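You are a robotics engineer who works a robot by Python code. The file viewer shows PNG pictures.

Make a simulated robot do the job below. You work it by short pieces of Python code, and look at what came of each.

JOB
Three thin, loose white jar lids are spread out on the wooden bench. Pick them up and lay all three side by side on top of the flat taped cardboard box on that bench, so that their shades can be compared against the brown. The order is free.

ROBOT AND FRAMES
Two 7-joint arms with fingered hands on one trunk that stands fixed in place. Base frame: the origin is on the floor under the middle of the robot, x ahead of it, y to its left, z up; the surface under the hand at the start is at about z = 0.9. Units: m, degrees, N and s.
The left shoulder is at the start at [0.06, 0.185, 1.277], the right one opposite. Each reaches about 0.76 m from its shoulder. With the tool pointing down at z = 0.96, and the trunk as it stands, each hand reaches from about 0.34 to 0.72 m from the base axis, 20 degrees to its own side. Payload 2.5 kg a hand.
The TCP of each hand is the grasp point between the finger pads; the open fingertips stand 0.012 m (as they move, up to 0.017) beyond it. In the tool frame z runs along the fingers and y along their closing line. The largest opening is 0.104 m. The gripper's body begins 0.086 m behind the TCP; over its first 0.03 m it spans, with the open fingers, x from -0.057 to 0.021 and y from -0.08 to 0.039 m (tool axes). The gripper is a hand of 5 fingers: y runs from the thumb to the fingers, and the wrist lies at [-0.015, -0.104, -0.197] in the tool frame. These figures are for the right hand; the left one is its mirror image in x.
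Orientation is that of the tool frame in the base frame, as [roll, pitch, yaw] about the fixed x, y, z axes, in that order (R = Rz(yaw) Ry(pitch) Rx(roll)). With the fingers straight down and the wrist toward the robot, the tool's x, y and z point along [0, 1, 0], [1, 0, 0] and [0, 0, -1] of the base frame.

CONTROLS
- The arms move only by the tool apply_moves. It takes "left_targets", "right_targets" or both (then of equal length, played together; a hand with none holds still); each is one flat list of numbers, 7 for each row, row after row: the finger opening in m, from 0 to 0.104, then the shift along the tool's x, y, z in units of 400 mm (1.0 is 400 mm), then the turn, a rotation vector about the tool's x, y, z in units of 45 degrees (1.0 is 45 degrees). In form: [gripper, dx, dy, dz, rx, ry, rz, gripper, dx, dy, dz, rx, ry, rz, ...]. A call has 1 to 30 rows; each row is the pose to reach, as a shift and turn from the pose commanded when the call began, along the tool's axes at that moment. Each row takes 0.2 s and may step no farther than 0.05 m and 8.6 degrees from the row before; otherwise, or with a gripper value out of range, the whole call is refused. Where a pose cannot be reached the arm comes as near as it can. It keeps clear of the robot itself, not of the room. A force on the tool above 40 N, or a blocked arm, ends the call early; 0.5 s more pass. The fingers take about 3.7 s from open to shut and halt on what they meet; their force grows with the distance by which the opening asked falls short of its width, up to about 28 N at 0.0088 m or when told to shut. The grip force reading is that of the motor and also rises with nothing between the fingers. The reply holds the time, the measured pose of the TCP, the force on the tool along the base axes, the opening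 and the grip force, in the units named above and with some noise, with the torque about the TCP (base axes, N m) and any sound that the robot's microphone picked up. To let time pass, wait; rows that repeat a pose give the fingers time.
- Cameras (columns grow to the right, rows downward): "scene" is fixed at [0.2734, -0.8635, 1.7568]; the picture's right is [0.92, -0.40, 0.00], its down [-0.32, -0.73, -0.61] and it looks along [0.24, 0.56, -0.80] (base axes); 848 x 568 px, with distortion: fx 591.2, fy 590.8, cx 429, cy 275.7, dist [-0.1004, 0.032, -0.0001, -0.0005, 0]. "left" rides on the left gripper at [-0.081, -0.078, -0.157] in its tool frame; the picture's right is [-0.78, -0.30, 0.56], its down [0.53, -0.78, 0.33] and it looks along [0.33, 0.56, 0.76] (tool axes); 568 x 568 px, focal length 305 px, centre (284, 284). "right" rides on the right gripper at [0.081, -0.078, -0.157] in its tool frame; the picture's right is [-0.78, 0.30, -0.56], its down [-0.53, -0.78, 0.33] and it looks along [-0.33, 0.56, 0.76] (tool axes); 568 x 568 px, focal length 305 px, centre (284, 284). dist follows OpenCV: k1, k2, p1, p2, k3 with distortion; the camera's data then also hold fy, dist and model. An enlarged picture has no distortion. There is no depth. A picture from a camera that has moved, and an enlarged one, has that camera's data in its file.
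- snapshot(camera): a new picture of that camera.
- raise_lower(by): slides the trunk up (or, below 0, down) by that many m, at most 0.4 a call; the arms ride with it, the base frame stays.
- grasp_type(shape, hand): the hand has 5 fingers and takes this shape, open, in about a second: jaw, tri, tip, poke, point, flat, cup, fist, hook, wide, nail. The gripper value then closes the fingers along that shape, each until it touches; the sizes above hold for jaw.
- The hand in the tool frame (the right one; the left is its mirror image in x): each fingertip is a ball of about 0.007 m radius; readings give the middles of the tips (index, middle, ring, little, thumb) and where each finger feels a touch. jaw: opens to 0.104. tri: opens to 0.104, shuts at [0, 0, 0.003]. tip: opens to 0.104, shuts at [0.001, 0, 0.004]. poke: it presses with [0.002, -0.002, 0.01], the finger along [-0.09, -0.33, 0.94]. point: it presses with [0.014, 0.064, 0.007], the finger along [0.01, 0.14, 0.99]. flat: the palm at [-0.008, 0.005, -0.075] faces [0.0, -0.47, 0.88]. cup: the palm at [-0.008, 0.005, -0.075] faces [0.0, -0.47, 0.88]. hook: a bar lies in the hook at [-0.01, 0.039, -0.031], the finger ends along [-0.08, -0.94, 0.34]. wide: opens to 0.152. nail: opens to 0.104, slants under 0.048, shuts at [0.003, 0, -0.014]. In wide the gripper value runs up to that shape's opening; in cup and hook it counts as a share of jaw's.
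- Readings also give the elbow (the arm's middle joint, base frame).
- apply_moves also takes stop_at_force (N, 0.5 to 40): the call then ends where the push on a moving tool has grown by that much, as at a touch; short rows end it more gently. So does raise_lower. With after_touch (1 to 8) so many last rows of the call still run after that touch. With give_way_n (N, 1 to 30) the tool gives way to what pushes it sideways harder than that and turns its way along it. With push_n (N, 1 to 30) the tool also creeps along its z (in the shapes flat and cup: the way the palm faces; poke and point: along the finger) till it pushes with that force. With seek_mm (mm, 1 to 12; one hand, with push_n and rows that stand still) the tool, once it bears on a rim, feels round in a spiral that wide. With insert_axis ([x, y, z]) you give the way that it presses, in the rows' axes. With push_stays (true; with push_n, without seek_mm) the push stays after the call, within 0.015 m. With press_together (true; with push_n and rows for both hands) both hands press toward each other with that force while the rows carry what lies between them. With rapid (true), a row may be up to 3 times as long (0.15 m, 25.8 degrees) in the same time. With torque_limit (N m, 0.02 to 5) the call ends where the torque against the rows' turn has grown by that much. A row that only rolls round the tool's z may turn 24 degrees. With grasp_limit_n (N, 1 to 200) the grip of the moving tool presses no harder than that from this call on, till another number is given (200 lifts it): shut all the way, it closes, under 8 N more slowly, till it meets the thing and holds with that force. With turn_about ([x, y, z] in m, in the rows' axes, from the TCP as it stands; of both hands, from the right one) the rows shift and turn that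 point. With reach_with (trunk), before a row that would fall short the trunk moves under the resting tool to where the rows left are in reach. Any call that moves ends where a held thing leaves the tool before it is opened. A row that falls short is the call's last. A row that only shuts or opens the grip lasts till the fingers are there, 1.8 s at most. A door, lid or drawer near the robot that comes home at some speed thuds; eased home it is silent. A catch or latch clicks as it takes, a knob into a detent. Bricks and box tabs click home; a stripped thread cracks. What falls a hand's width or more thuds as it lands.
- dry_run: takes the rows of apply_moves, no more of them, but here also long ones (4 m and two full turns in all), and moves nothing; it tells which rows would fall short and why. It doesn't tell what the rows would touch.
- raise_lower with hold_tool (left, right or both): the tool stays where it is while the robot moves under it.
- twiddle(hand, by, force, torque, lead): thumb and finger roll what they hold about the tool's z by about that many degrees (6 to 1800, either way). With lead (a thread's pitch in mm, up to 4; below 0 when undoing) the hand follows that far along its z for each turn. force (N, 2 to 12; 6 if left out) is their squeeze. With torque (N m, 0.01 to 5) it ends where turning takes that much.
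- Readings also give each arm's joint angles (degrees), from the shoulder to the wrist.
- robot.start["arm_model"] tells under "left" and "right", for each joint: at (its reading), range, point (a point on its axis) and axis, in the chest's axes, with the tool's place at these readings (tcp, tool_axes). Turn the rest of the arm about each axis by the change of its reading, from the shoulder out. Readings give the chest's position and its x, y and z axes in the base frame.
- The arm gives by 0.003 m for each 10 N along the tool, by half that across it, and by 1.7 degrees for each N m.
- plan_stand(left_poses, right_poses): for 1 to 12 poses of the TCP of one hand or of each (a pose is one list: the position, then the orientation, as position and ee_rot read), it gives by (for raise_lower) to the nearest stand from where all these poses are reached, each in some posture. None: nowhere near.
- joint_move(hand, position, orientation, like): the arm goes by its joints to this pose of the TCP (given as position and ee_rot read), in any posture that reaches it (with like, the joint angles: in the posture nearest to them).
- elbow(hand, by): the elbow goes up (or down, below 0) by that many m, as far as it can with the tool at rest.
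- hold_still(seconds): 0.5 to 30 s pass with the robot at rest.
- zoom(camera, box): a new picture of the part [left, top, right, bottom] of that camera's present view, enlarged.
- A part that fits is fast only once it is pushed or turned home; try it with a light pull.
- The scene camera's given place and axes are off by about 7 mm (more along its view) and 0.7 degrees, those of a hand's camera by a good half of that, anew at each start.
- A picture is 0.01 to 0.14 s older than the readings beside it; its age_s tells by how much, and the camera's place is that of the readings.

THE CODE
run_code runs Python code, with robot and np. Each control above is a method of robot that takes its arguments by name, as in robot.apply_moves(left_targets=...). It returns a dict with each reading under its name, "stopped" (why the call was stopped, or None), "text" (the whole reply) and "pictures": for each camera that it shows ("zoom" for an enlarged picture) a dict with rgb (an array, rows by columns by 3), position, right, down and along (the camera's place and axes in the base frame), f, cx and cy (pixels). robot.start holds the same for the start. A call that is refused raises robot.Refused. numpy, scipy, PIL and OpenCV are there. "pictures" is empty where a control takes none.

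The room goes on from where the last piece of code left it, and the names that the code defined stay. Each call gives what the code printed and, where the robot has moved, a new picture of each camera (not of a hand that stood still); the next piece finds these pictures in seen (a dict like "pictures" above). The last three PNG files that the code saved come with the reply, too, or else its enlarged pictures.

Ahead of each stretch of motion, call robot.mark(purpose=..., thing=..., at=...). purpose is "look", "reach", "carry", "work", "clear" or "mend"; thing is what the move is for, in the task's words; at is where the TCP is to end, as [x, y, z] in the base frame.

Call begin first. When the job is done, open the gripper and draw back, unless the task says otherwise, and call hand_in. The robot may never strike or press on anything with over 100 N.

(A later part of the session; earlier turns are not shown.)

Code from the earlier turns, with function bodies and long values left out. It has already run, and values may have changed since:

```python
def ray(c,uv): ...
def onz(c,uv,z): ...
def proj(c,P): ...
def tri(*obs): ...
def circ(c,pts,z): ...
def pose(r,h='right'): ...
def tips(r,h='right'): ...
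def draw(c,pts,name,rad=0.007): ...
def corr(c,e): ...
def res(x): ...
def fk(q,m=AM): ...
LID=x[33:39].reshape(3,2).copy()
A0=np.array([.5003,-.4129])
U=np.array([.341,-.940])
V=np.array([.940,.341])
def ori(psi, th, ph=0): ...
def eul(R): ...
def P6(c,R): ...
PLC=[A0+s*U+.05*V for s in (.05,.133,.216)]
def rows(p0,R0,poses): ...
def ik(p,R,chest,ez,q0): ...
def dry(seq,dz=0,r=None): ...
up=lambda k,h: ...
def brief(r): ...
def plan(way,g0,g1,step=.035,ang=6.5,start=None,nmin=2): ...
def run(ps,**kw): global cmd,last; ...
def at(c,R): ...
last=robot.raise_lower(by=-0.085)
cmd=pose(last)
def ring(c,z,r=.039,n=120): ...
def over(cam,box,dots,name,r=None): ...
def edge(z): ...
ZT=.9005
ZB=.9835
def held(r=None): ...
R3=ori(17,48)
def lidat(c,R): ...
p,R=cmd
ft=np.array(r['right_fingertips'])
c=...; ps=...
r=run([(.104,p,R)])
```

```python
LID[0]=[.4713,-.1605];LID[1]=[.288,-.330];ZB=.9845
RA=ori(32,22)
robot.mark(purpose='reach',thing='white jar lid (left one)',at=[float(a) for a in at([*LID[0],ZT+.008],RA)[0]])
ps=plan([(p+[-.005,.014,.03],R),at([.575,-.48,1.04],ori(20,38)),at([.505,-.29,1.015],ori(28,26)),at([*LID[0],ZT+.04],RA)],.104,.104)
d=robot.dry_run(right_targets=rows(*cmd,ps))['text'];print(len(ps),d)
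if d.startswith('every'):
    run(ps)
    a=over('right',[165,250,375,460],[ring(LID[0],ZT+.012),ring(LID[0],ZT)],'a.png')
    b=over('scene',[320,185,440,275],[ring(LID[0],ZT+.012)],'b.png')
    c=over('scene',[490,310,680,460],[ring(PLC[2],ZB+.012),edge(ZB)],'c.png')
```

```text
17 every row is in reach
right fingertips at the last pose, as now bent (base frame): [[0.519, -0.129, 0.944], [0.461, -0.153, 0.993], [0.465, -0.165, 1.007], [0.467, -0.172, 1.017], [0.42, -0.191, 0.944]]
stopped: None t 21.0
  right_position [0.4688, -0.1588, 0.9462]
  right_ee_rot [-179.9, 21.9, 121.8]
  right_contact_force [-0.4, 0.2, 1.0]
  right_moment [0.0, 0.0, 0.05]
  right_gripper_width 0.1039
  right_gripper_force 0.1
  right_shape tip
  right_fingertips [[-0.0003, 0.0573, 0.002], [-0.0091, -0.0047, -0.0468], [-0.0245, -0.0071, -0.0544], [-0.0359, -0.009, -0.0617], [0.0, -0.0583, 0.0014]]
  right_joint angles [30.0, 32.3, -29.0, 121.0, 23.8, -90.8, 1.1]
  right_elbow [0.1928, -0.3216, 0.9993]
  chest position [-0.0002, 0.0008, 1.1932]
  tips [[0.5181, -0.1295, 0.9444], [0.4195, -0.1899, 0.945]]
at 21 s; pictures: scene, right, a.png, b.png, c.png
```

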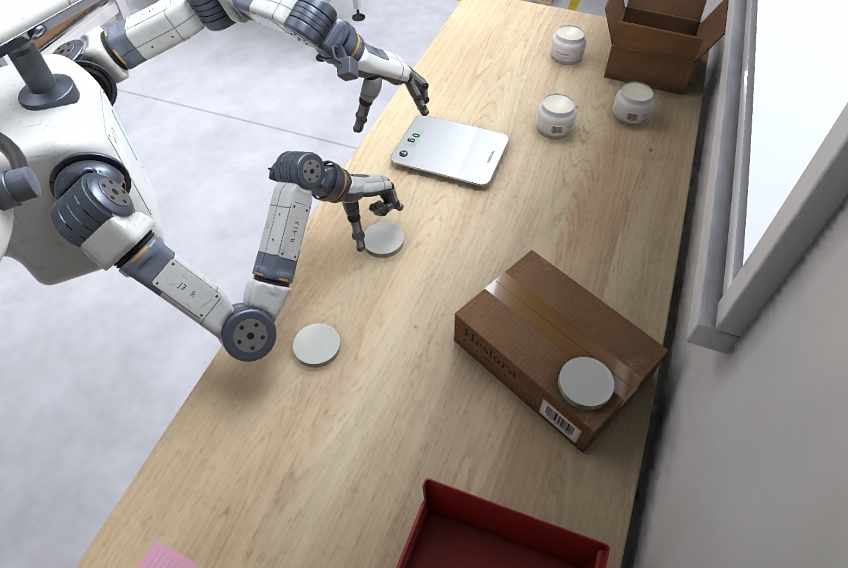

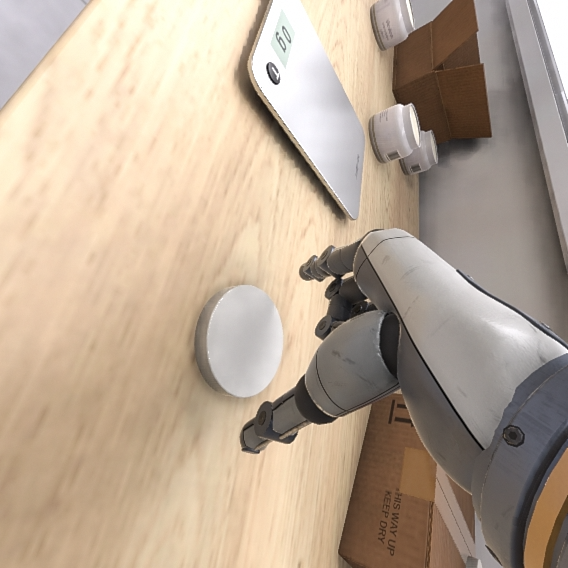

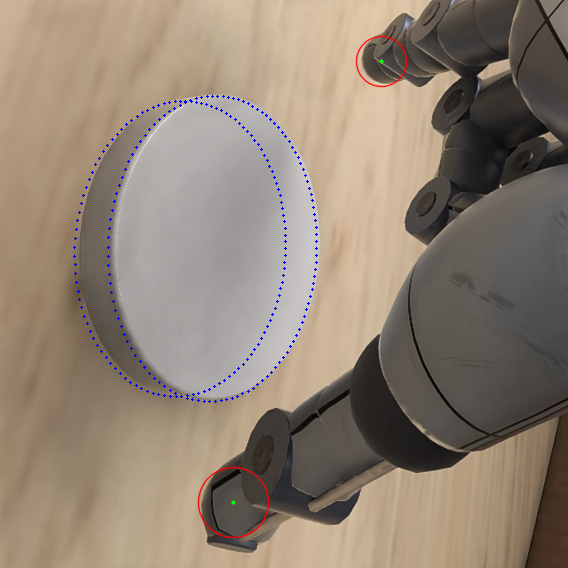

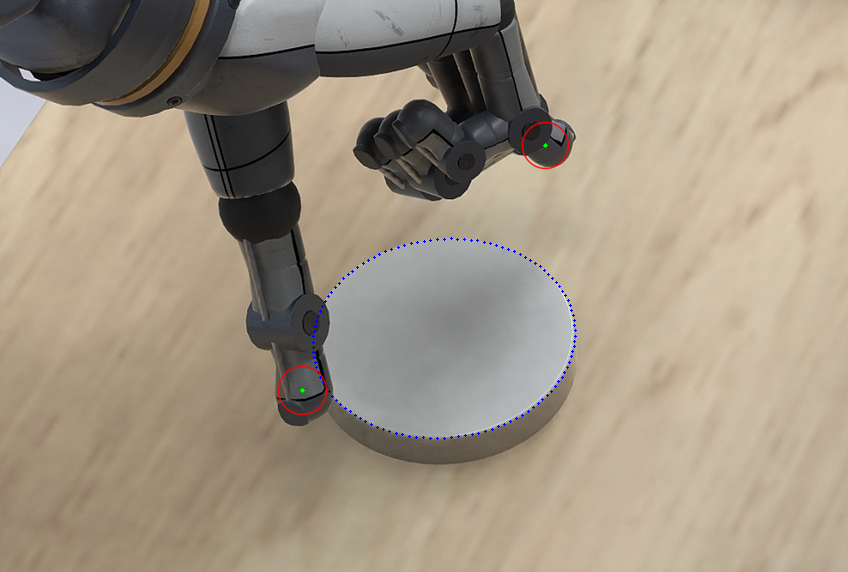

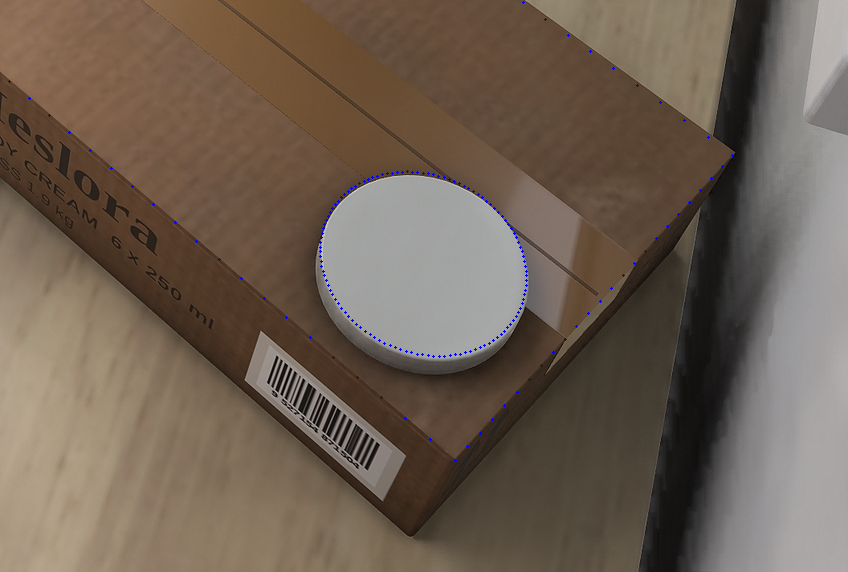

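```python
G=np.array([0,-.0005,.006]);LID[0]=[.4716,-.161]
r=run(plan([at([*LID[0],ZT+.008],RA)],.104,.098,step=.01),stop_at_force=4)
if not r['stopped']:
    r=run([(.066,*cmd)],grasp_limit_n=8)
a=over('right',[205,240,415,460],[ring(LID[0],ZT+.012),ring(LID[0],ZT)],'a.png')
b=over('scene',[320,185,440,275],[ring(LID[0],ZT+.012)],'b.png')
```

```text
stopped: None t 22.8
  right_position [0.4689, -0.1594, 0.9151]
  right_ee_rot [-179.9, 21.9, 121.8]
  right_contact_force [0.7, -0.4, 0.2]
  right_moment [-0.03, -0.02, 0.01]
  right_gripper_width 0.0894
  right_gripper_force 0.0
  right_shape tip
  right_fingertips [[-0.0002, 0.0548, 0.0029], [-0.0091, -0.0047, -0.0468], [-0.0245, -0.0071, -0.0544], [-0.0359, -0.009, -0.0617], [-0.0002, -0.0564, 0.0018]]
  right_joint angles [25.7, 32.8, -30.2, 119.2, 20.9, -85.1, 1.3]
  right_elbow [0.1785, -0.3196, 0.9915]
  chest position [-0.0002, 0.0009, 1.1932]
  tips [[0.5162, -0.1316, 0.9124], [0.4214, -0.1898, 0.9136]]
stopped: None t 23.9
  right_position [0.469, -0.1595, 0.9154]
  right_ee_rot [-179.9, 21.9, 121.8]
  right_contact_force [-0.3, -0.5, 0.3]
  right_mean force [0.17, 0.17, 0.12]
  right_moment [-0.01, 0.02, -0.01]
  right_gripper_width 0.0761
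  right_gripper_force 7.8
  right_shape tip
  right_fingertips [[0.0001, 0.0441, 0.0044], [-0.0091, -0.0037, -0.0526], [-0.0249, -0.007, -0.0599], [-0.0354, -0.008, -0.0673], [0.0008, -0.0447, 0.0028]]
  right_touch [[0.0, 0.039, 0.0029], None, None, None, [-0.0003, -0.0392, 0.0032]]
  right_joint angles [25.8, 32.8, -30.2, 119.2, 20.9, -85.1, 1.3]
  right_elbow [0.1785, -0.3196, 0.9915]
  chest position [-0.0002, 0.0009, 1.1932]
  tips [[0.5073, -0.1376, 0.9112], [0.4311, -0.1833, 0.9126]]
at 24 s; pictures: scene, right, a.png, b.png
```

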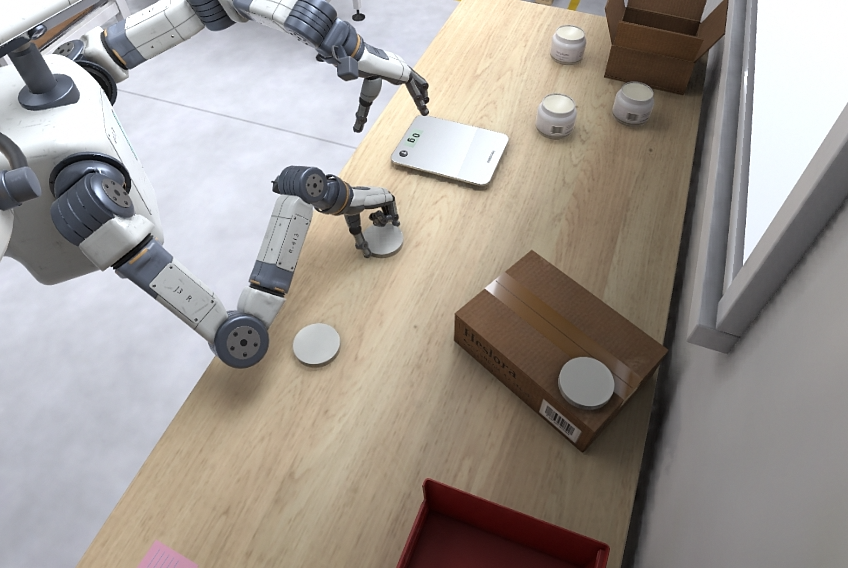

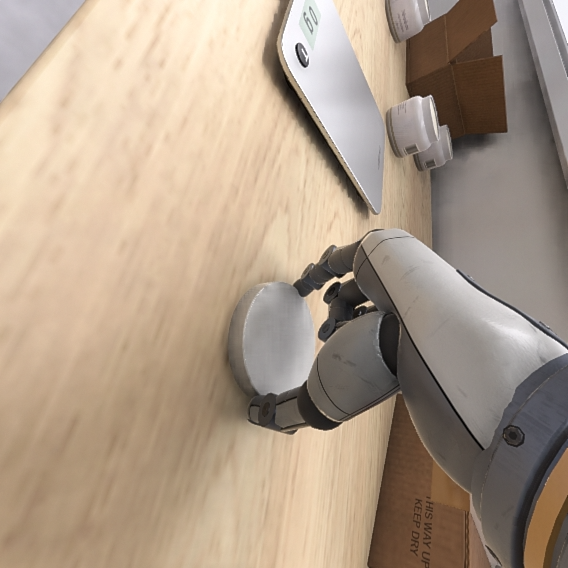

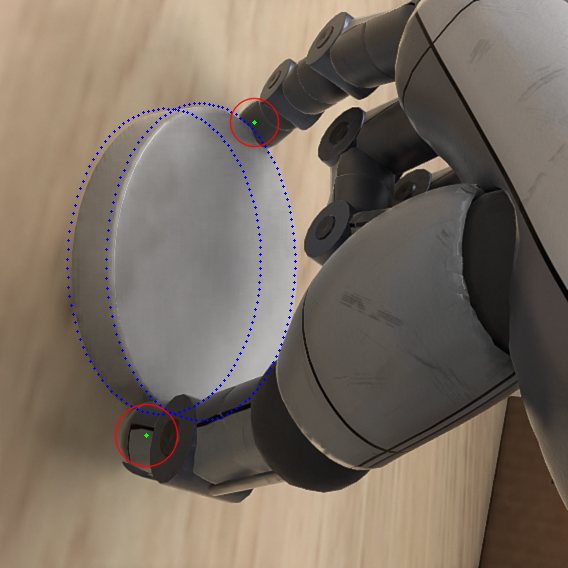

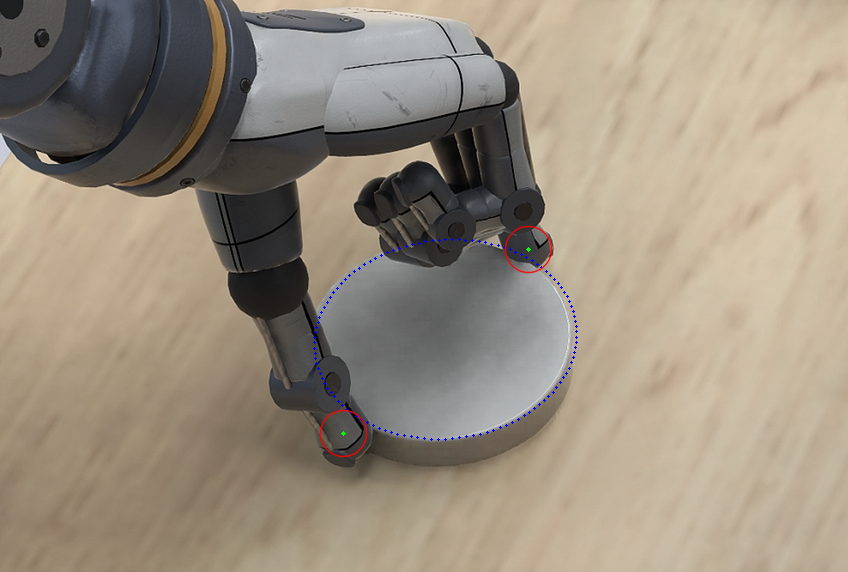

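```python
pg,Rg=pose(last)
GL=Rg.T@(np.array([.4705,-.1615,ZT+.0005])-pg)
R2=ori(10,22)
robot.mark(purpose='carry',thing='white jar lid (left one)',at=[float(a) for a in lidat([*PLC[1],ZB],R2)[0]])
run(plan([lidat([.471,-.162,ZT+.012],RA),lidat([.473,-.170,ZT+.028],RA)],.066,.066,step=.015))
a=over('right',[205,240,415,460],held(),'a.png')
b=over('scene',[320,185,440,275],held()[1:],'b.png')
```

```text
stopped: None t 25.3
  right_position [0.4697, -0.1676, 0.9447]
  right_ee_rot [-179.9, 21.9, 121.8]
  right_contact_force [-0.2, -0.9, 0.3]
  right_moment [0.02, 0.0, 0.01]
  right_gripper_width 0.0761
  right_gripper_force 7.7
  right_shape tip
  right_fingertips [[0.0001, 0.0441, 0.0044], [-0.0086, -0.0031, -0.0589], [-0.0251, -0.0048, -0.0652], [-0.0372, -0.006, -0.07], [0.0008, -0.0447, 0.0028]]
  right_touch [[0.0, 0.039, 0.0041], None, None, None, [0.0004, -0.039, 0.0031]]
  right_joint angles [29.2, 33.8, -27.7, 120.9, 25.0, -89.6, 0.3]
  right_elbow [0.1854, -0.328, 1.0026]
  chest position [-0.0002, 0.0009, 1.1932]
  tips [[0.508, -0.1457, 0.9405], [0.4318, -0.1914, 0.9419]]
at 25 s; pictures: scene, right, a.png, b.png
```

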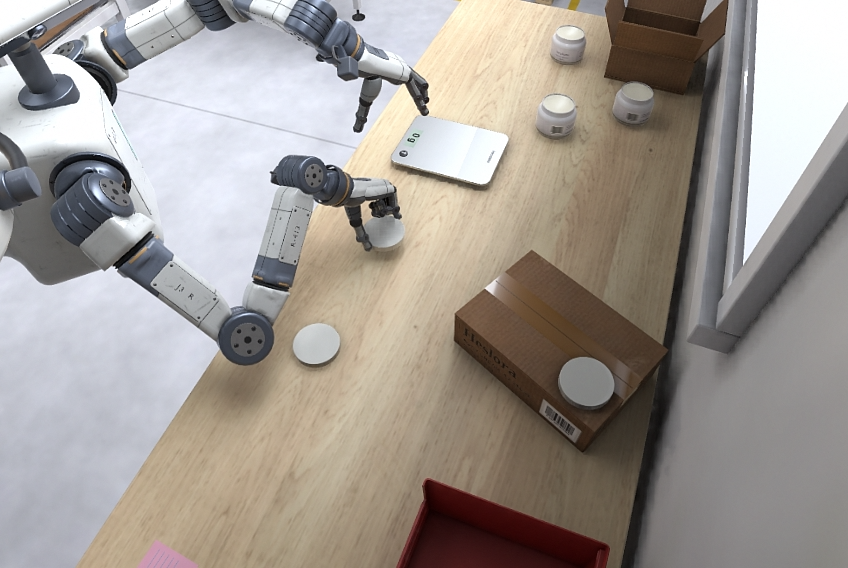

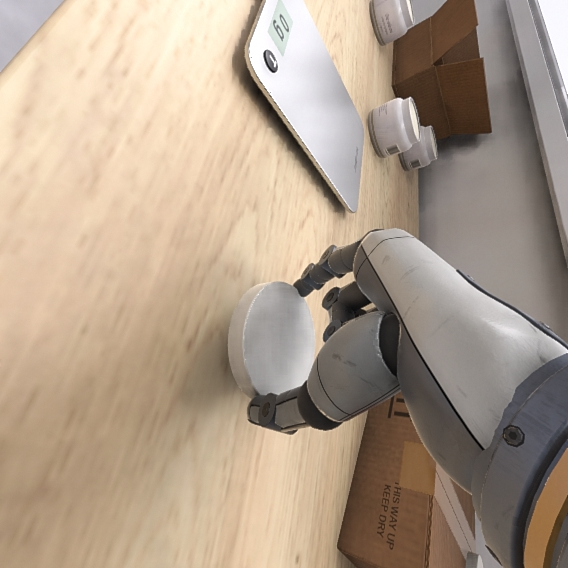

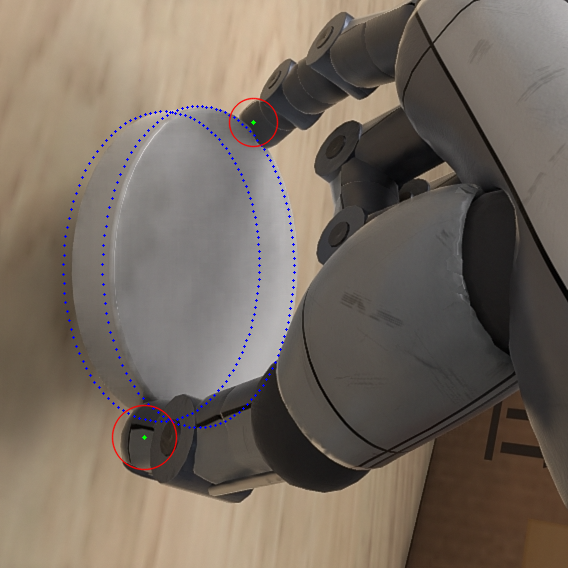

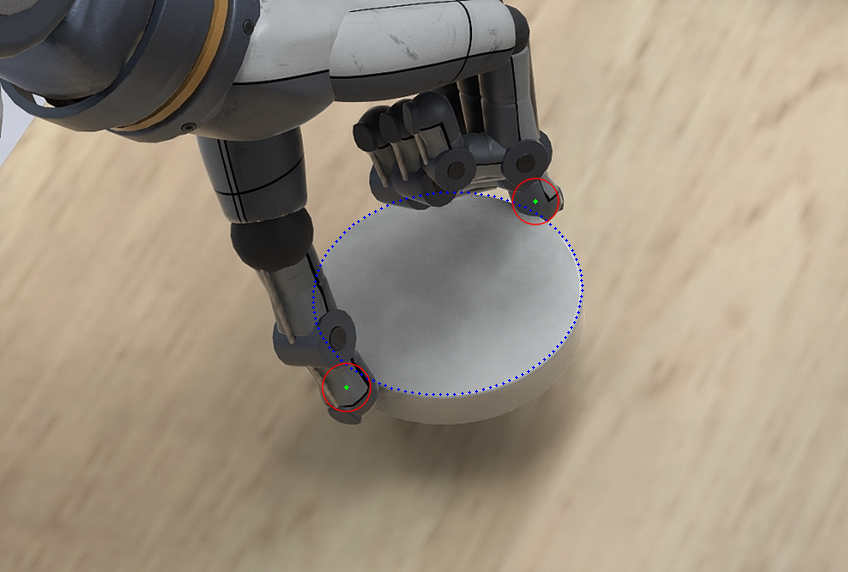

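```python
ps=plan([lidat([.505,-.275,ZB+.028],ori(25,22)),lidat([.568,-.45,ZB+.032],ori(14,22)),lidat([*(PLC[1]-.002*U),ZB+.016],R2)],.066,.066,step=.028)
d=robot.dry_run(right_targets=rows(*cmd,ps+[(.066,*lidat([*PLC[1],ZB-.004],R2))]))['text'];print(len(ps),d)
if d.startswith('every'):
    run(ps)
    a=over('right',[165,200,415,460],held()+[ring(PLC[2],ZB+.012)],'a.png')
    b=over('scene',[470,290,660,440],held()[1:]+[edge(ZB)],'b.png')
    p,R=pose(last);c=p+R@GL;print(c,(c[:2]-A0)@U,(c[:2]-A0)@V)
```

```text
17 every row is in reach
right fingertips at the last pose, as now bent (base frame): [[0.634, -0.512, 0.992], [0.586, -0.506, 1.054], [0.586, -0.518, 1.065], [0.587, -0.527, 1.075], [0.547, -0.528, 0.993]]
stopped: None t 29.0
  right_position [0.5905, -0.5176, 1.0165]
  right_ee_rot [-179.8, 22.2, 100.5]
  right_contact_force [0.2, 0.0, -0.5]
  right_moment [0.0, 0.05, 0.03]
  right_gripper_width 0.0797
  right_gripper_force 7.8
  right_shape tip
  right_fingertips [[0.0014, 0.0438, 0.0051], [-0.0086, -0.0031, -0.0589], [-0.0251, -0.0048, -0.0652], [-0.0372, -0.006, -0.07], [-0.0015, -0.0449, 0.0037]]
  right_touch [[0.0006, 0.0389, 0.0049], None, None, None, [-0.0006, -0.0387, 0.0033]]
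  right_joint angles [66.9, 43.4, -15.4, 42.6, 37.7, -68.1, -41.6]
  right_elbow [0.2481, -0.3669, 1.1335]
  chest position [-0.0002, 0.0009, 1.1932]
  tips [[0.6337, -0.5103, 1.0111], [0.5468, -0.5285, 1.0138]]
[ 0.5912 -0.5201  1.0021] 0.13173917105346522 0.04885787321455255
at 29 s; pictures: scene, right, a.png, b.png
```

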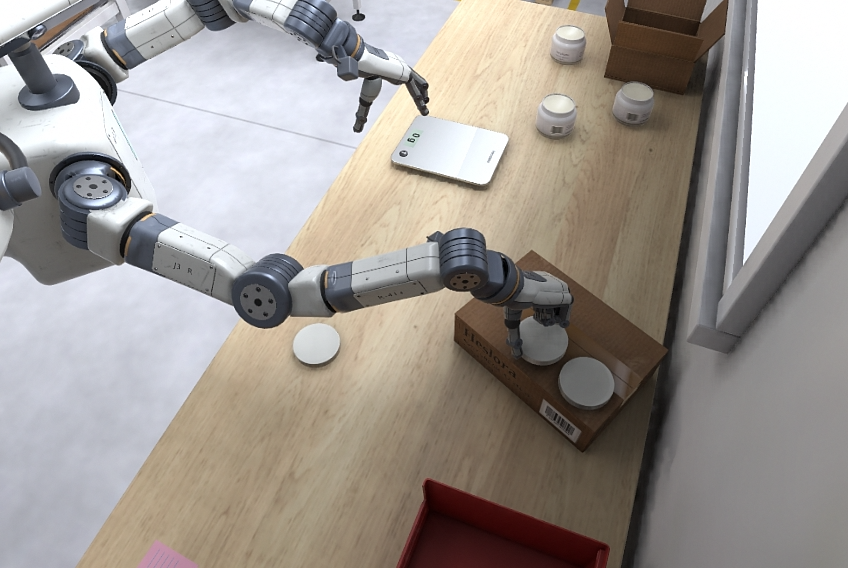

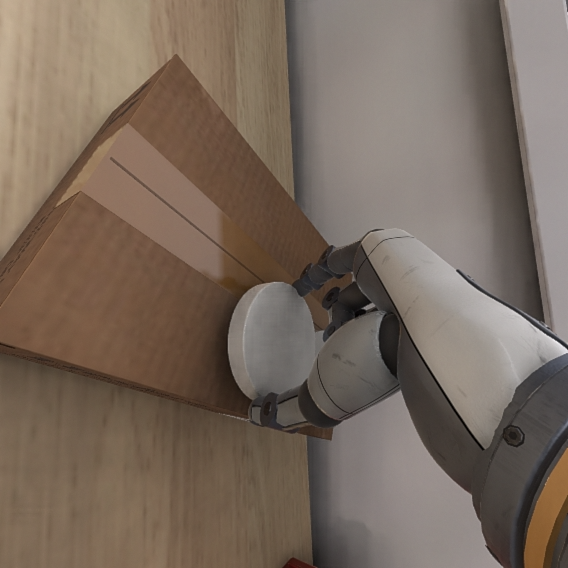

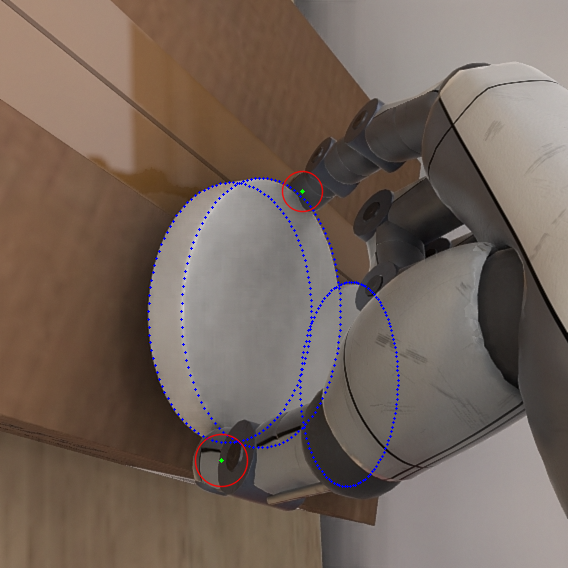

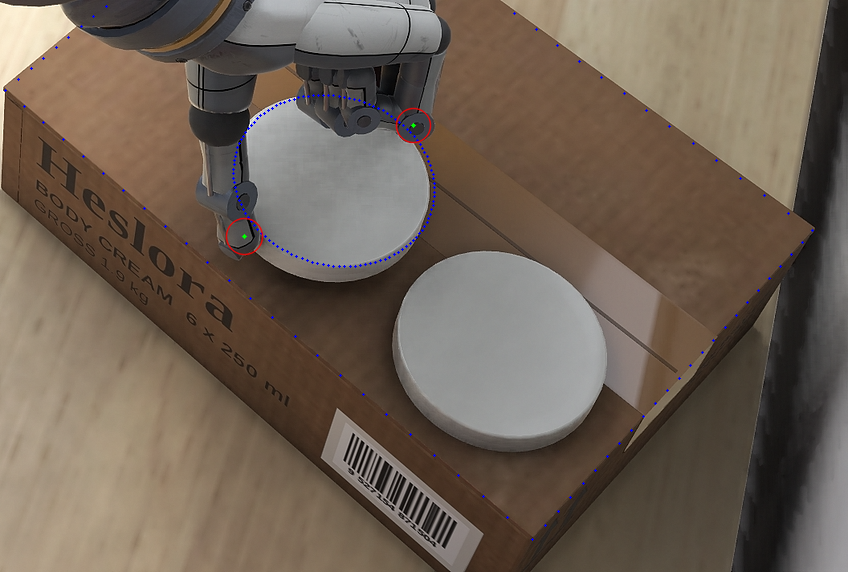

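```python
c=PLC[1]-.001*U+.0015*V
r=run([(.066,*lidat([*c,ZB+h],R2)) for h in (.012,.008,.005,.003,.0015,0,-.0015,-.003,-.0045)],stop_at_force=2.5)
p,R=pose(last);zb=(p+R@GL)[2];print('lid bottom',zb)
if r['stopped'] and abs(zb-ZB)<.003:
    robot.mark(purpose='clear',thing='white jar lid (left one)',at=[float(a) for a in p])
    run([(.104,*cmd)])
b=over('scene',[470,290,660,440],[ring(PLC[1],ZB+.012),edge(ZB)],'b.png')
```

```text
stopped: stopped in row 9 (right hand): the force on the tool changed by as much as was asked; the commanded pose now lies on the row's line, as far along as the tool got t 31.5
  right_position [0.5916, -0.5174, 0.9991]
  right_ee_rot [-179.9, 22.2, 100.4]
  right_contact_force [0.9, -0.3, 0.1]
  right_moment [0.01, -0.05, -0.02]
  right_gripper_width 0.0757
  right_gripper_force 8.3
  right_shape tip
  right_fingertips [[-0.0007, 0.0435, 0.0038], [-0.0086, -0.0031, -0.0589], [-0.0251, -0.0048, -0.0652], [-0.0372, -0.006, -0.07], [0.0009, -0.045, 0.0026]]
  right_touch [[0.0002, 0.0387, 0.0045], None, None, None, [0.0008, -0.0388, 0.0029]]
  right_joint angles [65.4, 42.7, -15.1, 41.0, 37.9, -65.3, -42.2]
  right_elbow [0.2539, -0.3657, 1.1269]
  chest position [-0.0003, 0.001, 1.1932]
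  tips [[0.6348, -0.5116, 0.9958], [0.5474, -0.5256, 0.9964]]
lid bottom 0.9847132360886681
stopped: None t 33.4
  right_position [0.5916, -0.5175, 0.9986]
  right_ee_rot [-179.8, 22.1, 100.4]
  right_contact_force [0.3, -0.2, 0.1]
  right_mean force [0.0, -0.02, 0.39]
  right_moment [0.0, -0.02, 0.02]
  right_gripper_width 0.1033
  right_gripper_force 0.0
  right_shape tip
  right_fingertips [[0.0006, 0.0581, 0.0019], [-0.009, -0.0052, -0.0472], [-0.0238, -0.007, -0.0555], [-0.0361, -0.0082, -0.0616], [-0.0002, -0.0604, 0.0022]]
  right_joint angles [65.4, 42.7, -15.2, 40.9, 37.8, -65.3, -42.2]
  right_elbow [0.2539, -0.3657, 1.1269]
  chest position [-0.0002, 0.0009, 1.1932]
  tips [[0.6488, -0.5072, 0.9964], [0.5324, -0.5293, 0.9968]]
at 33 s; pictures: scene, right, b.png
```

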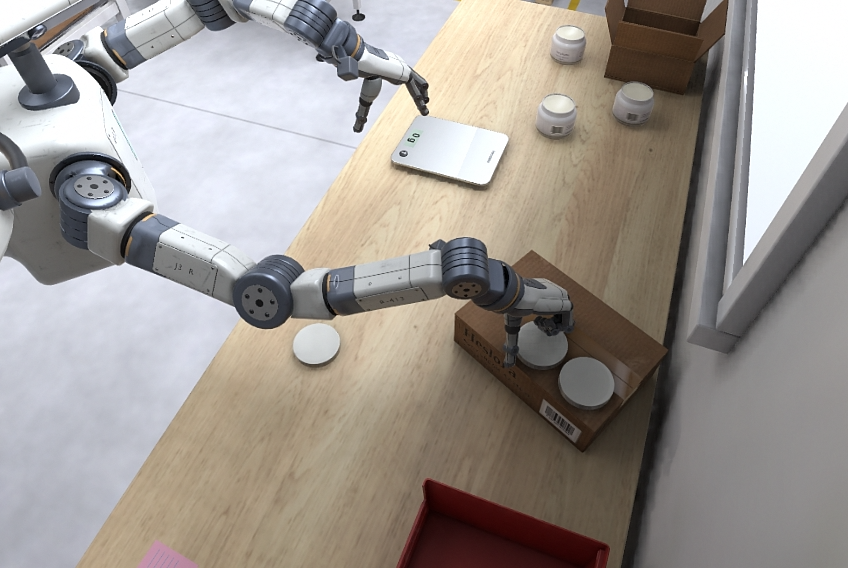

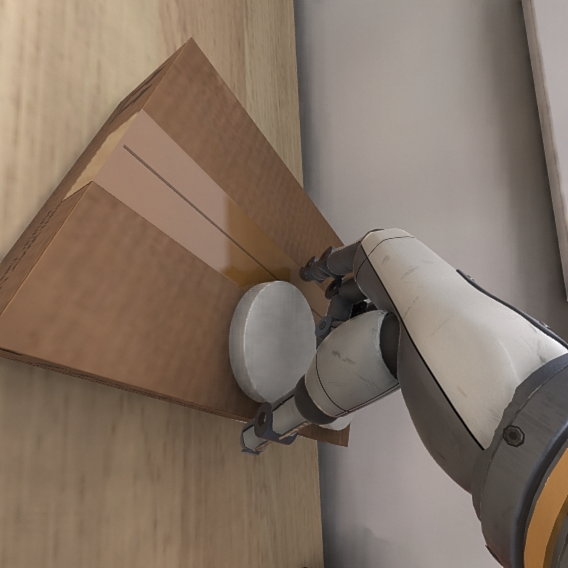

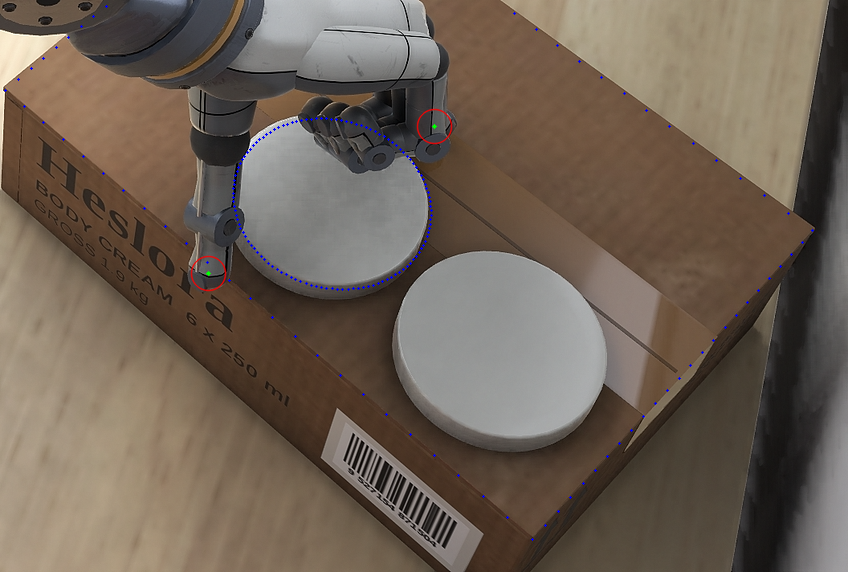

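```python
G=np.array([0,-.0005,.004]);RB=ori(25,0);p,R=cmd
robot.mark(purpose='reach',thing='white jar lid (last one)',at=[float(a) for a in at([*LID[1],ZT+.008],RB)[0]])
ps=plan([(p+[-.006,.008,.028],R),at([.49,-.455,1.035],ori(16,13)),at([.375,-.383,1.01],ori(22,4)),at([*LID[1],ZT+.04],RB)],.104,.104)
d=robot.dry_run(right_targets=rows(*cmd,ps+[(.104,*at([*LID[1],ZT+.007],RB))]))['text'];print(len(ps),d)
if d.startswith('every'):
    run(ps)
    a=over('right',[165,250,375,460],[ring(LID[1],ZT+.012),ring(LID[1],ZT)],'a.png')
    b=over('scene',[255,295,375,385],[ring(LID[1],ZT+.012)],'b.png')
    c=over('scene',[470,290,660,440],[ring(PLC[1],ZB+.012),ring(PLC[0]-.002*U,ZB+.012),edge(ZB)],'c.png')
```

```text
14 every row is in reach
right fingertips at the last pose, as now bent (base frame): [[0.342, -0.304, 0.91], [0.29, -0.338, 0.959], [0.294, -0.354, 0.968], [0.298, -0.365, 0.974], [0.235, -0.353, 0.91]]
stopped: None t 36.7
  right_position [0.2897, -0.3299, 0.9448]
  right_ee_rot [179.7, -0.3, 114.7]
  right_contact_force [-0.2, 0.7, -0.6]
  right_moment [-0.04, -0.03, -0.01]
  right_gripper_width 0.1033
  right_gripper_force 0.1
  right_shape tip
  right_fingertips [[0.0006, 0.0581, 0.0019], [-0.009, -0.0052, -0.0472], [-0.0244, -0.0063, -0.0549], [-0.0361, -0.0082, -0.0616], [-0.0002, -0.0604, 0.0022]]
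  right_joint angles [-21.5, 34.0, 48.9, 132.2, 71.3, -95.8, -23.7]
  right_elbow [-0.0075, -0.3498, 0.9885]
  chest position [-0.0002, 0.0009, 1.1928]
  tips [[0.3422, -0.3051, 0.9432], [0.2349, -0.3553, 0.9423]]
at 37 s; pictures: scene, right, a.png, b.png, c.png
```

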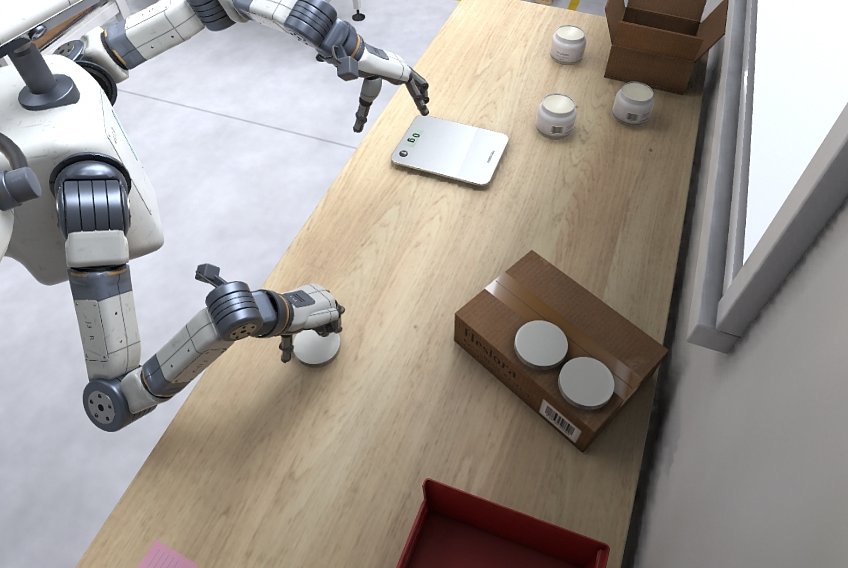

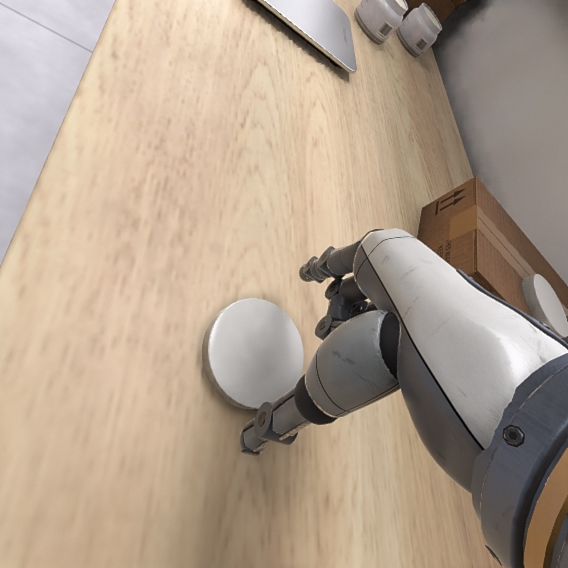

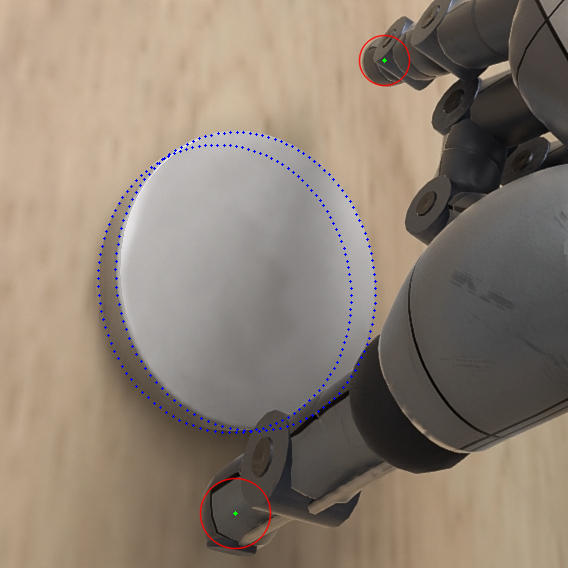

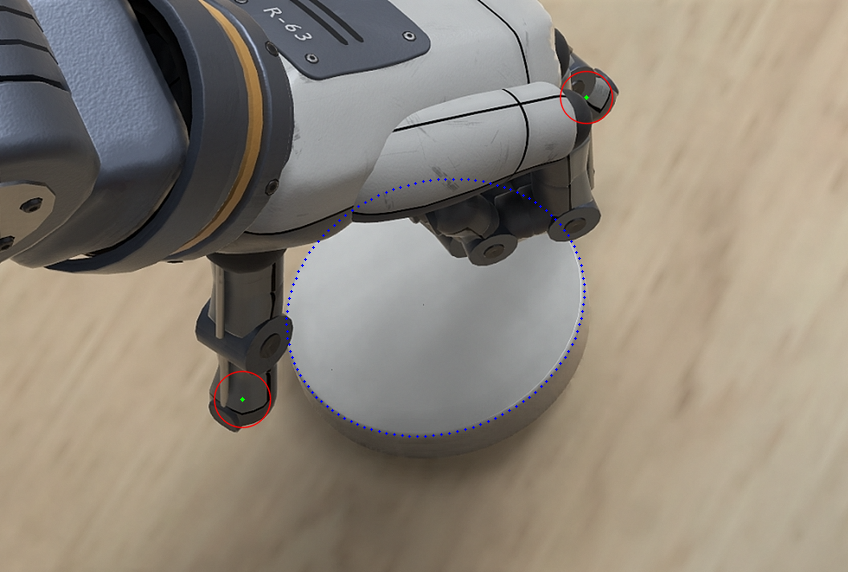

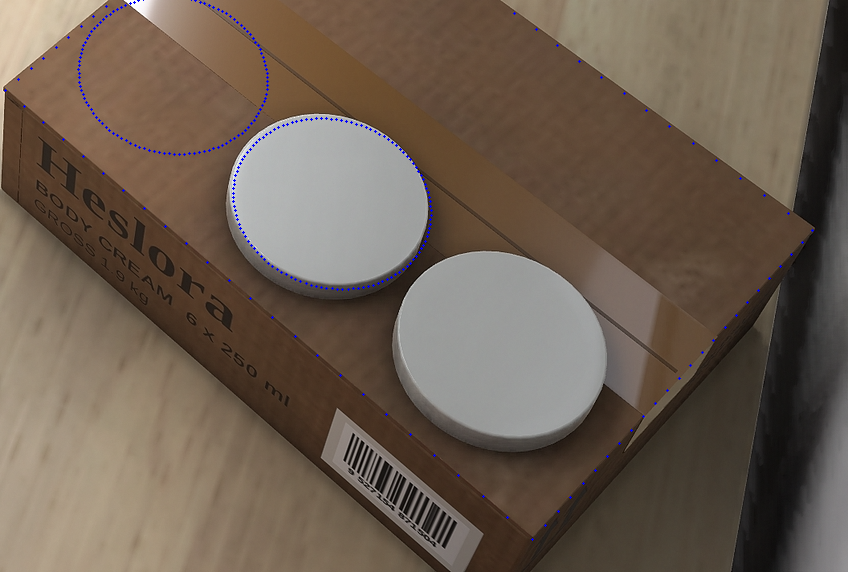

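```python
r=run(plan([at([.2875,-.3305,ZT+.008],RB)],.104,.098,step=.01),stop_at_force=4)
if not r['stopped']:
    r=run([(.066,*cmd)],grasp_limit_n=8)
a=over('right',[205,240,415,460],[ring(LID[1],ZT+.012),ring(LID[1],ZT)],'a.png')
b=over('scene',[255,295,375,385],[ring(LID[1],ZT+.012)],'b.png')
```

```text
stopped: None t 38.4
  right_position [0.2901, -0.3291, 0.9141]
  right_ee_rot [179.9, -0.5, 114.6]
  right_contact_force [-1.4, 0.3, -0.4]
  right_moment [0.02, 0.0, 0.0]
  right_gripper_width 0.0967
  right_gripper_force 0.0
  right_shape tip
  right_fingertips [[0.0002, 0.0561, 0.0031], [-0.009, -0.0052, -0.0472], [-0.0244, -0.0063, -0.0549], [-0.0361, -0.0082, -0.0616], [-0.0004, -0.0557, 0.0034]]
  right_joint angles [-23.8, 30.2, 45.9, 130.2, 67.4, -91.3, -28.4]
  right_elbow [-0.0217, -0.331, 0.98]
  chest position [-0.0002, 0.0009, 1.1928]
  tips [[0.341, -0.3055, 0.9111], [0.2396, -0.3526, 0.9106]]
stopped: None t 39.5
  right_position [0.2901, -0.3291, 0.9141]
  right_ee_rot [179.8, -0.4, 114.6]
  right_contact_force [0.5, -0.4, -0.2]
  right_mean force [-0.31, -0.17, 0.46]
  right_moment [-0.03, -0.04, 0.0]
  right_gripper_width 0.0796
  right_gripper_force 8.5
  right_shape tip
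  right_fingertips [[-0.0006, 0.0433, 0.0039], [-0.009, -0.0031, -0.0512], [-0.0248, -0.0074, -0.0599], [-0.0355, -0.0066, -0.0665], [0.0, -0.0451, 0.0038]]
  right_touch [[-0.0001, 0.0395, 0.0054], None, None, None, [-0.0006, -0.0393, 0.0035]]
  right_joint angles [-23.8, 30.2, 45.9, 130.2, 67.3, -91.3, -28.4]
  right_elbow [-0.0217, -0.331, 0.98]
  chest position [-0.0002, 0.0009, 1.1928]
  tips [[0.3297, -0.3116, 0.9103], [0.2491, -0.3478, 0.9101]]
at 40 s; pictures: scene, right, a.png, b.png
```

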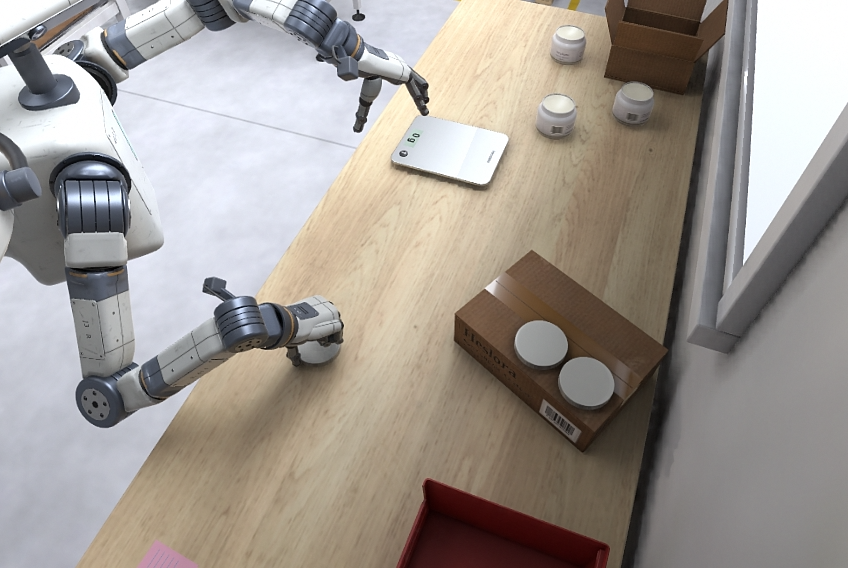

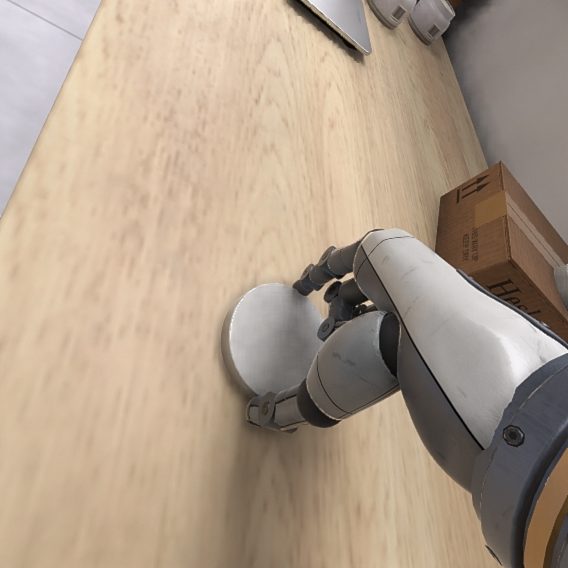

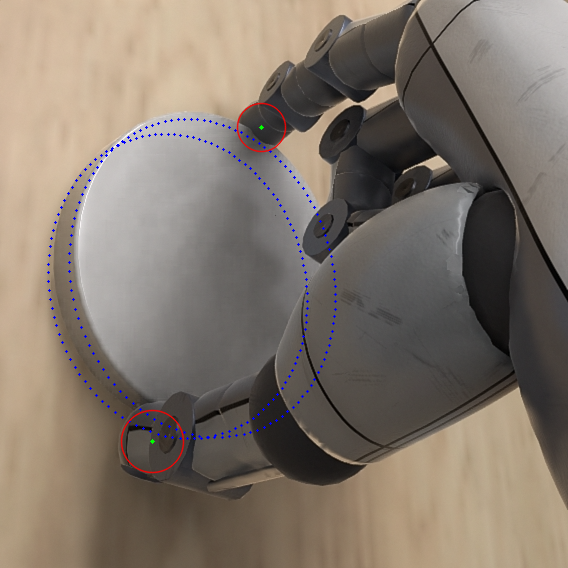

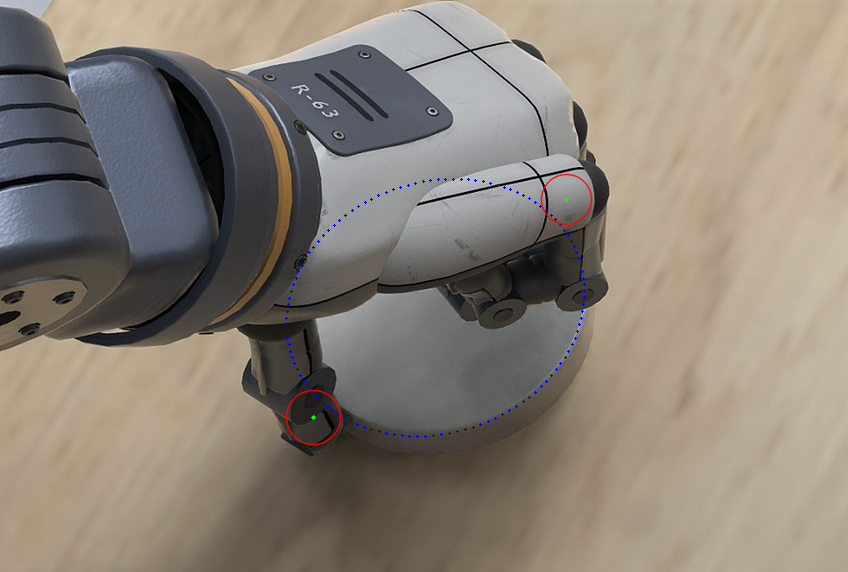

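```python
pg,Rg=pose(last)
GL=Rg.T@(np.array([.2897,-.3297,ZT])-pg)
R1=ori(10,0);C1=A0+.047*U+.051*V
robot.mark(purpose='carry',thing='white jar lid (last one)',at=[float(a) for a in lidat([*C1,ZB],R1)[0]])
ps=plan([lidat([.290,-.332,ZT+.022],RB),lidat([.40,-.378,ZB+.03],ori(19,0)),lidat([.51,-.421,ZB+.034],ori(13,0)),lidat([*C1,ZB+.017],R1)],.066,.066,step=.028)
d=robot.dry_run(right_targets=rows(*cmd,ps+[(.066,*lidat([*C1,ZB-.004],R1))]))['text'];print(len(ps),d)
if d.startswith('every'):
    run(ps)
    a=over('right',[145,200,405,460],held()+[ring(PLC[1],ZB+.012),edge(ZB)],'a.png')
    b=over('scene',[430,250,620,400],held()[1:]+[edge(ZB)],'b.png')
    p,R=pose(last);c=p+R@GL;print(c,(c[:2]-A0)@U,(c[:2]-A0)@V)
```

```text
15 every row is in reach
right fingertips at the last pose, as now bent (base frame): [[0.608, -0.431, 0.99], [0.564, -0.448, 1.046], [0.563, -0.465, 1.054], [0.565, -0.476, 1.059], [0.521, -0.446, 0.99]]
stopped: None t 43.0
  right_position [0.5671, -0.4401, 1.0137]
  right_ee_rot [-179.9, -0.4, 99.9]
  right_contact_force [0.7, 0.1, 0.1]
  right_moment [-0.02, -0.04, 0.01]
  right_gripper_width 0.0786
  right_gripper_force 7.5
  right_shape tip
  right_fingertips [[0.0004, 0.0441, 0.0052], [-0.0086, -0.001, -0.0587], [-0.0249, -0.005, -0.0649], [-0.0368, -0.0062, -0.07], [0.0003, -0.0448, 0.0036]]
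  right_touch [[0.0008, 0.0386, 0.0057], None, None, None, [-0.0004, -0.0397, 0.0035]]
  right_joint angles [64.4, 46.9, -18.3, 49.1, 57.0, -79.8, -27.7]
  right_elbow [0.2376, -0.3783, 1.1282]
  chest position [-0.0002, 0.0009, 1.1932]
  tips [[0.6105, -0.4321, 1.0084], [0.5229, -0.4475, 1.0102]]
[ 0.5665 -0.4406  1.0001] 0.04860068698946714 0.05277660227450922
at 43 s; pictures: scene, right, a.png, b.png
```

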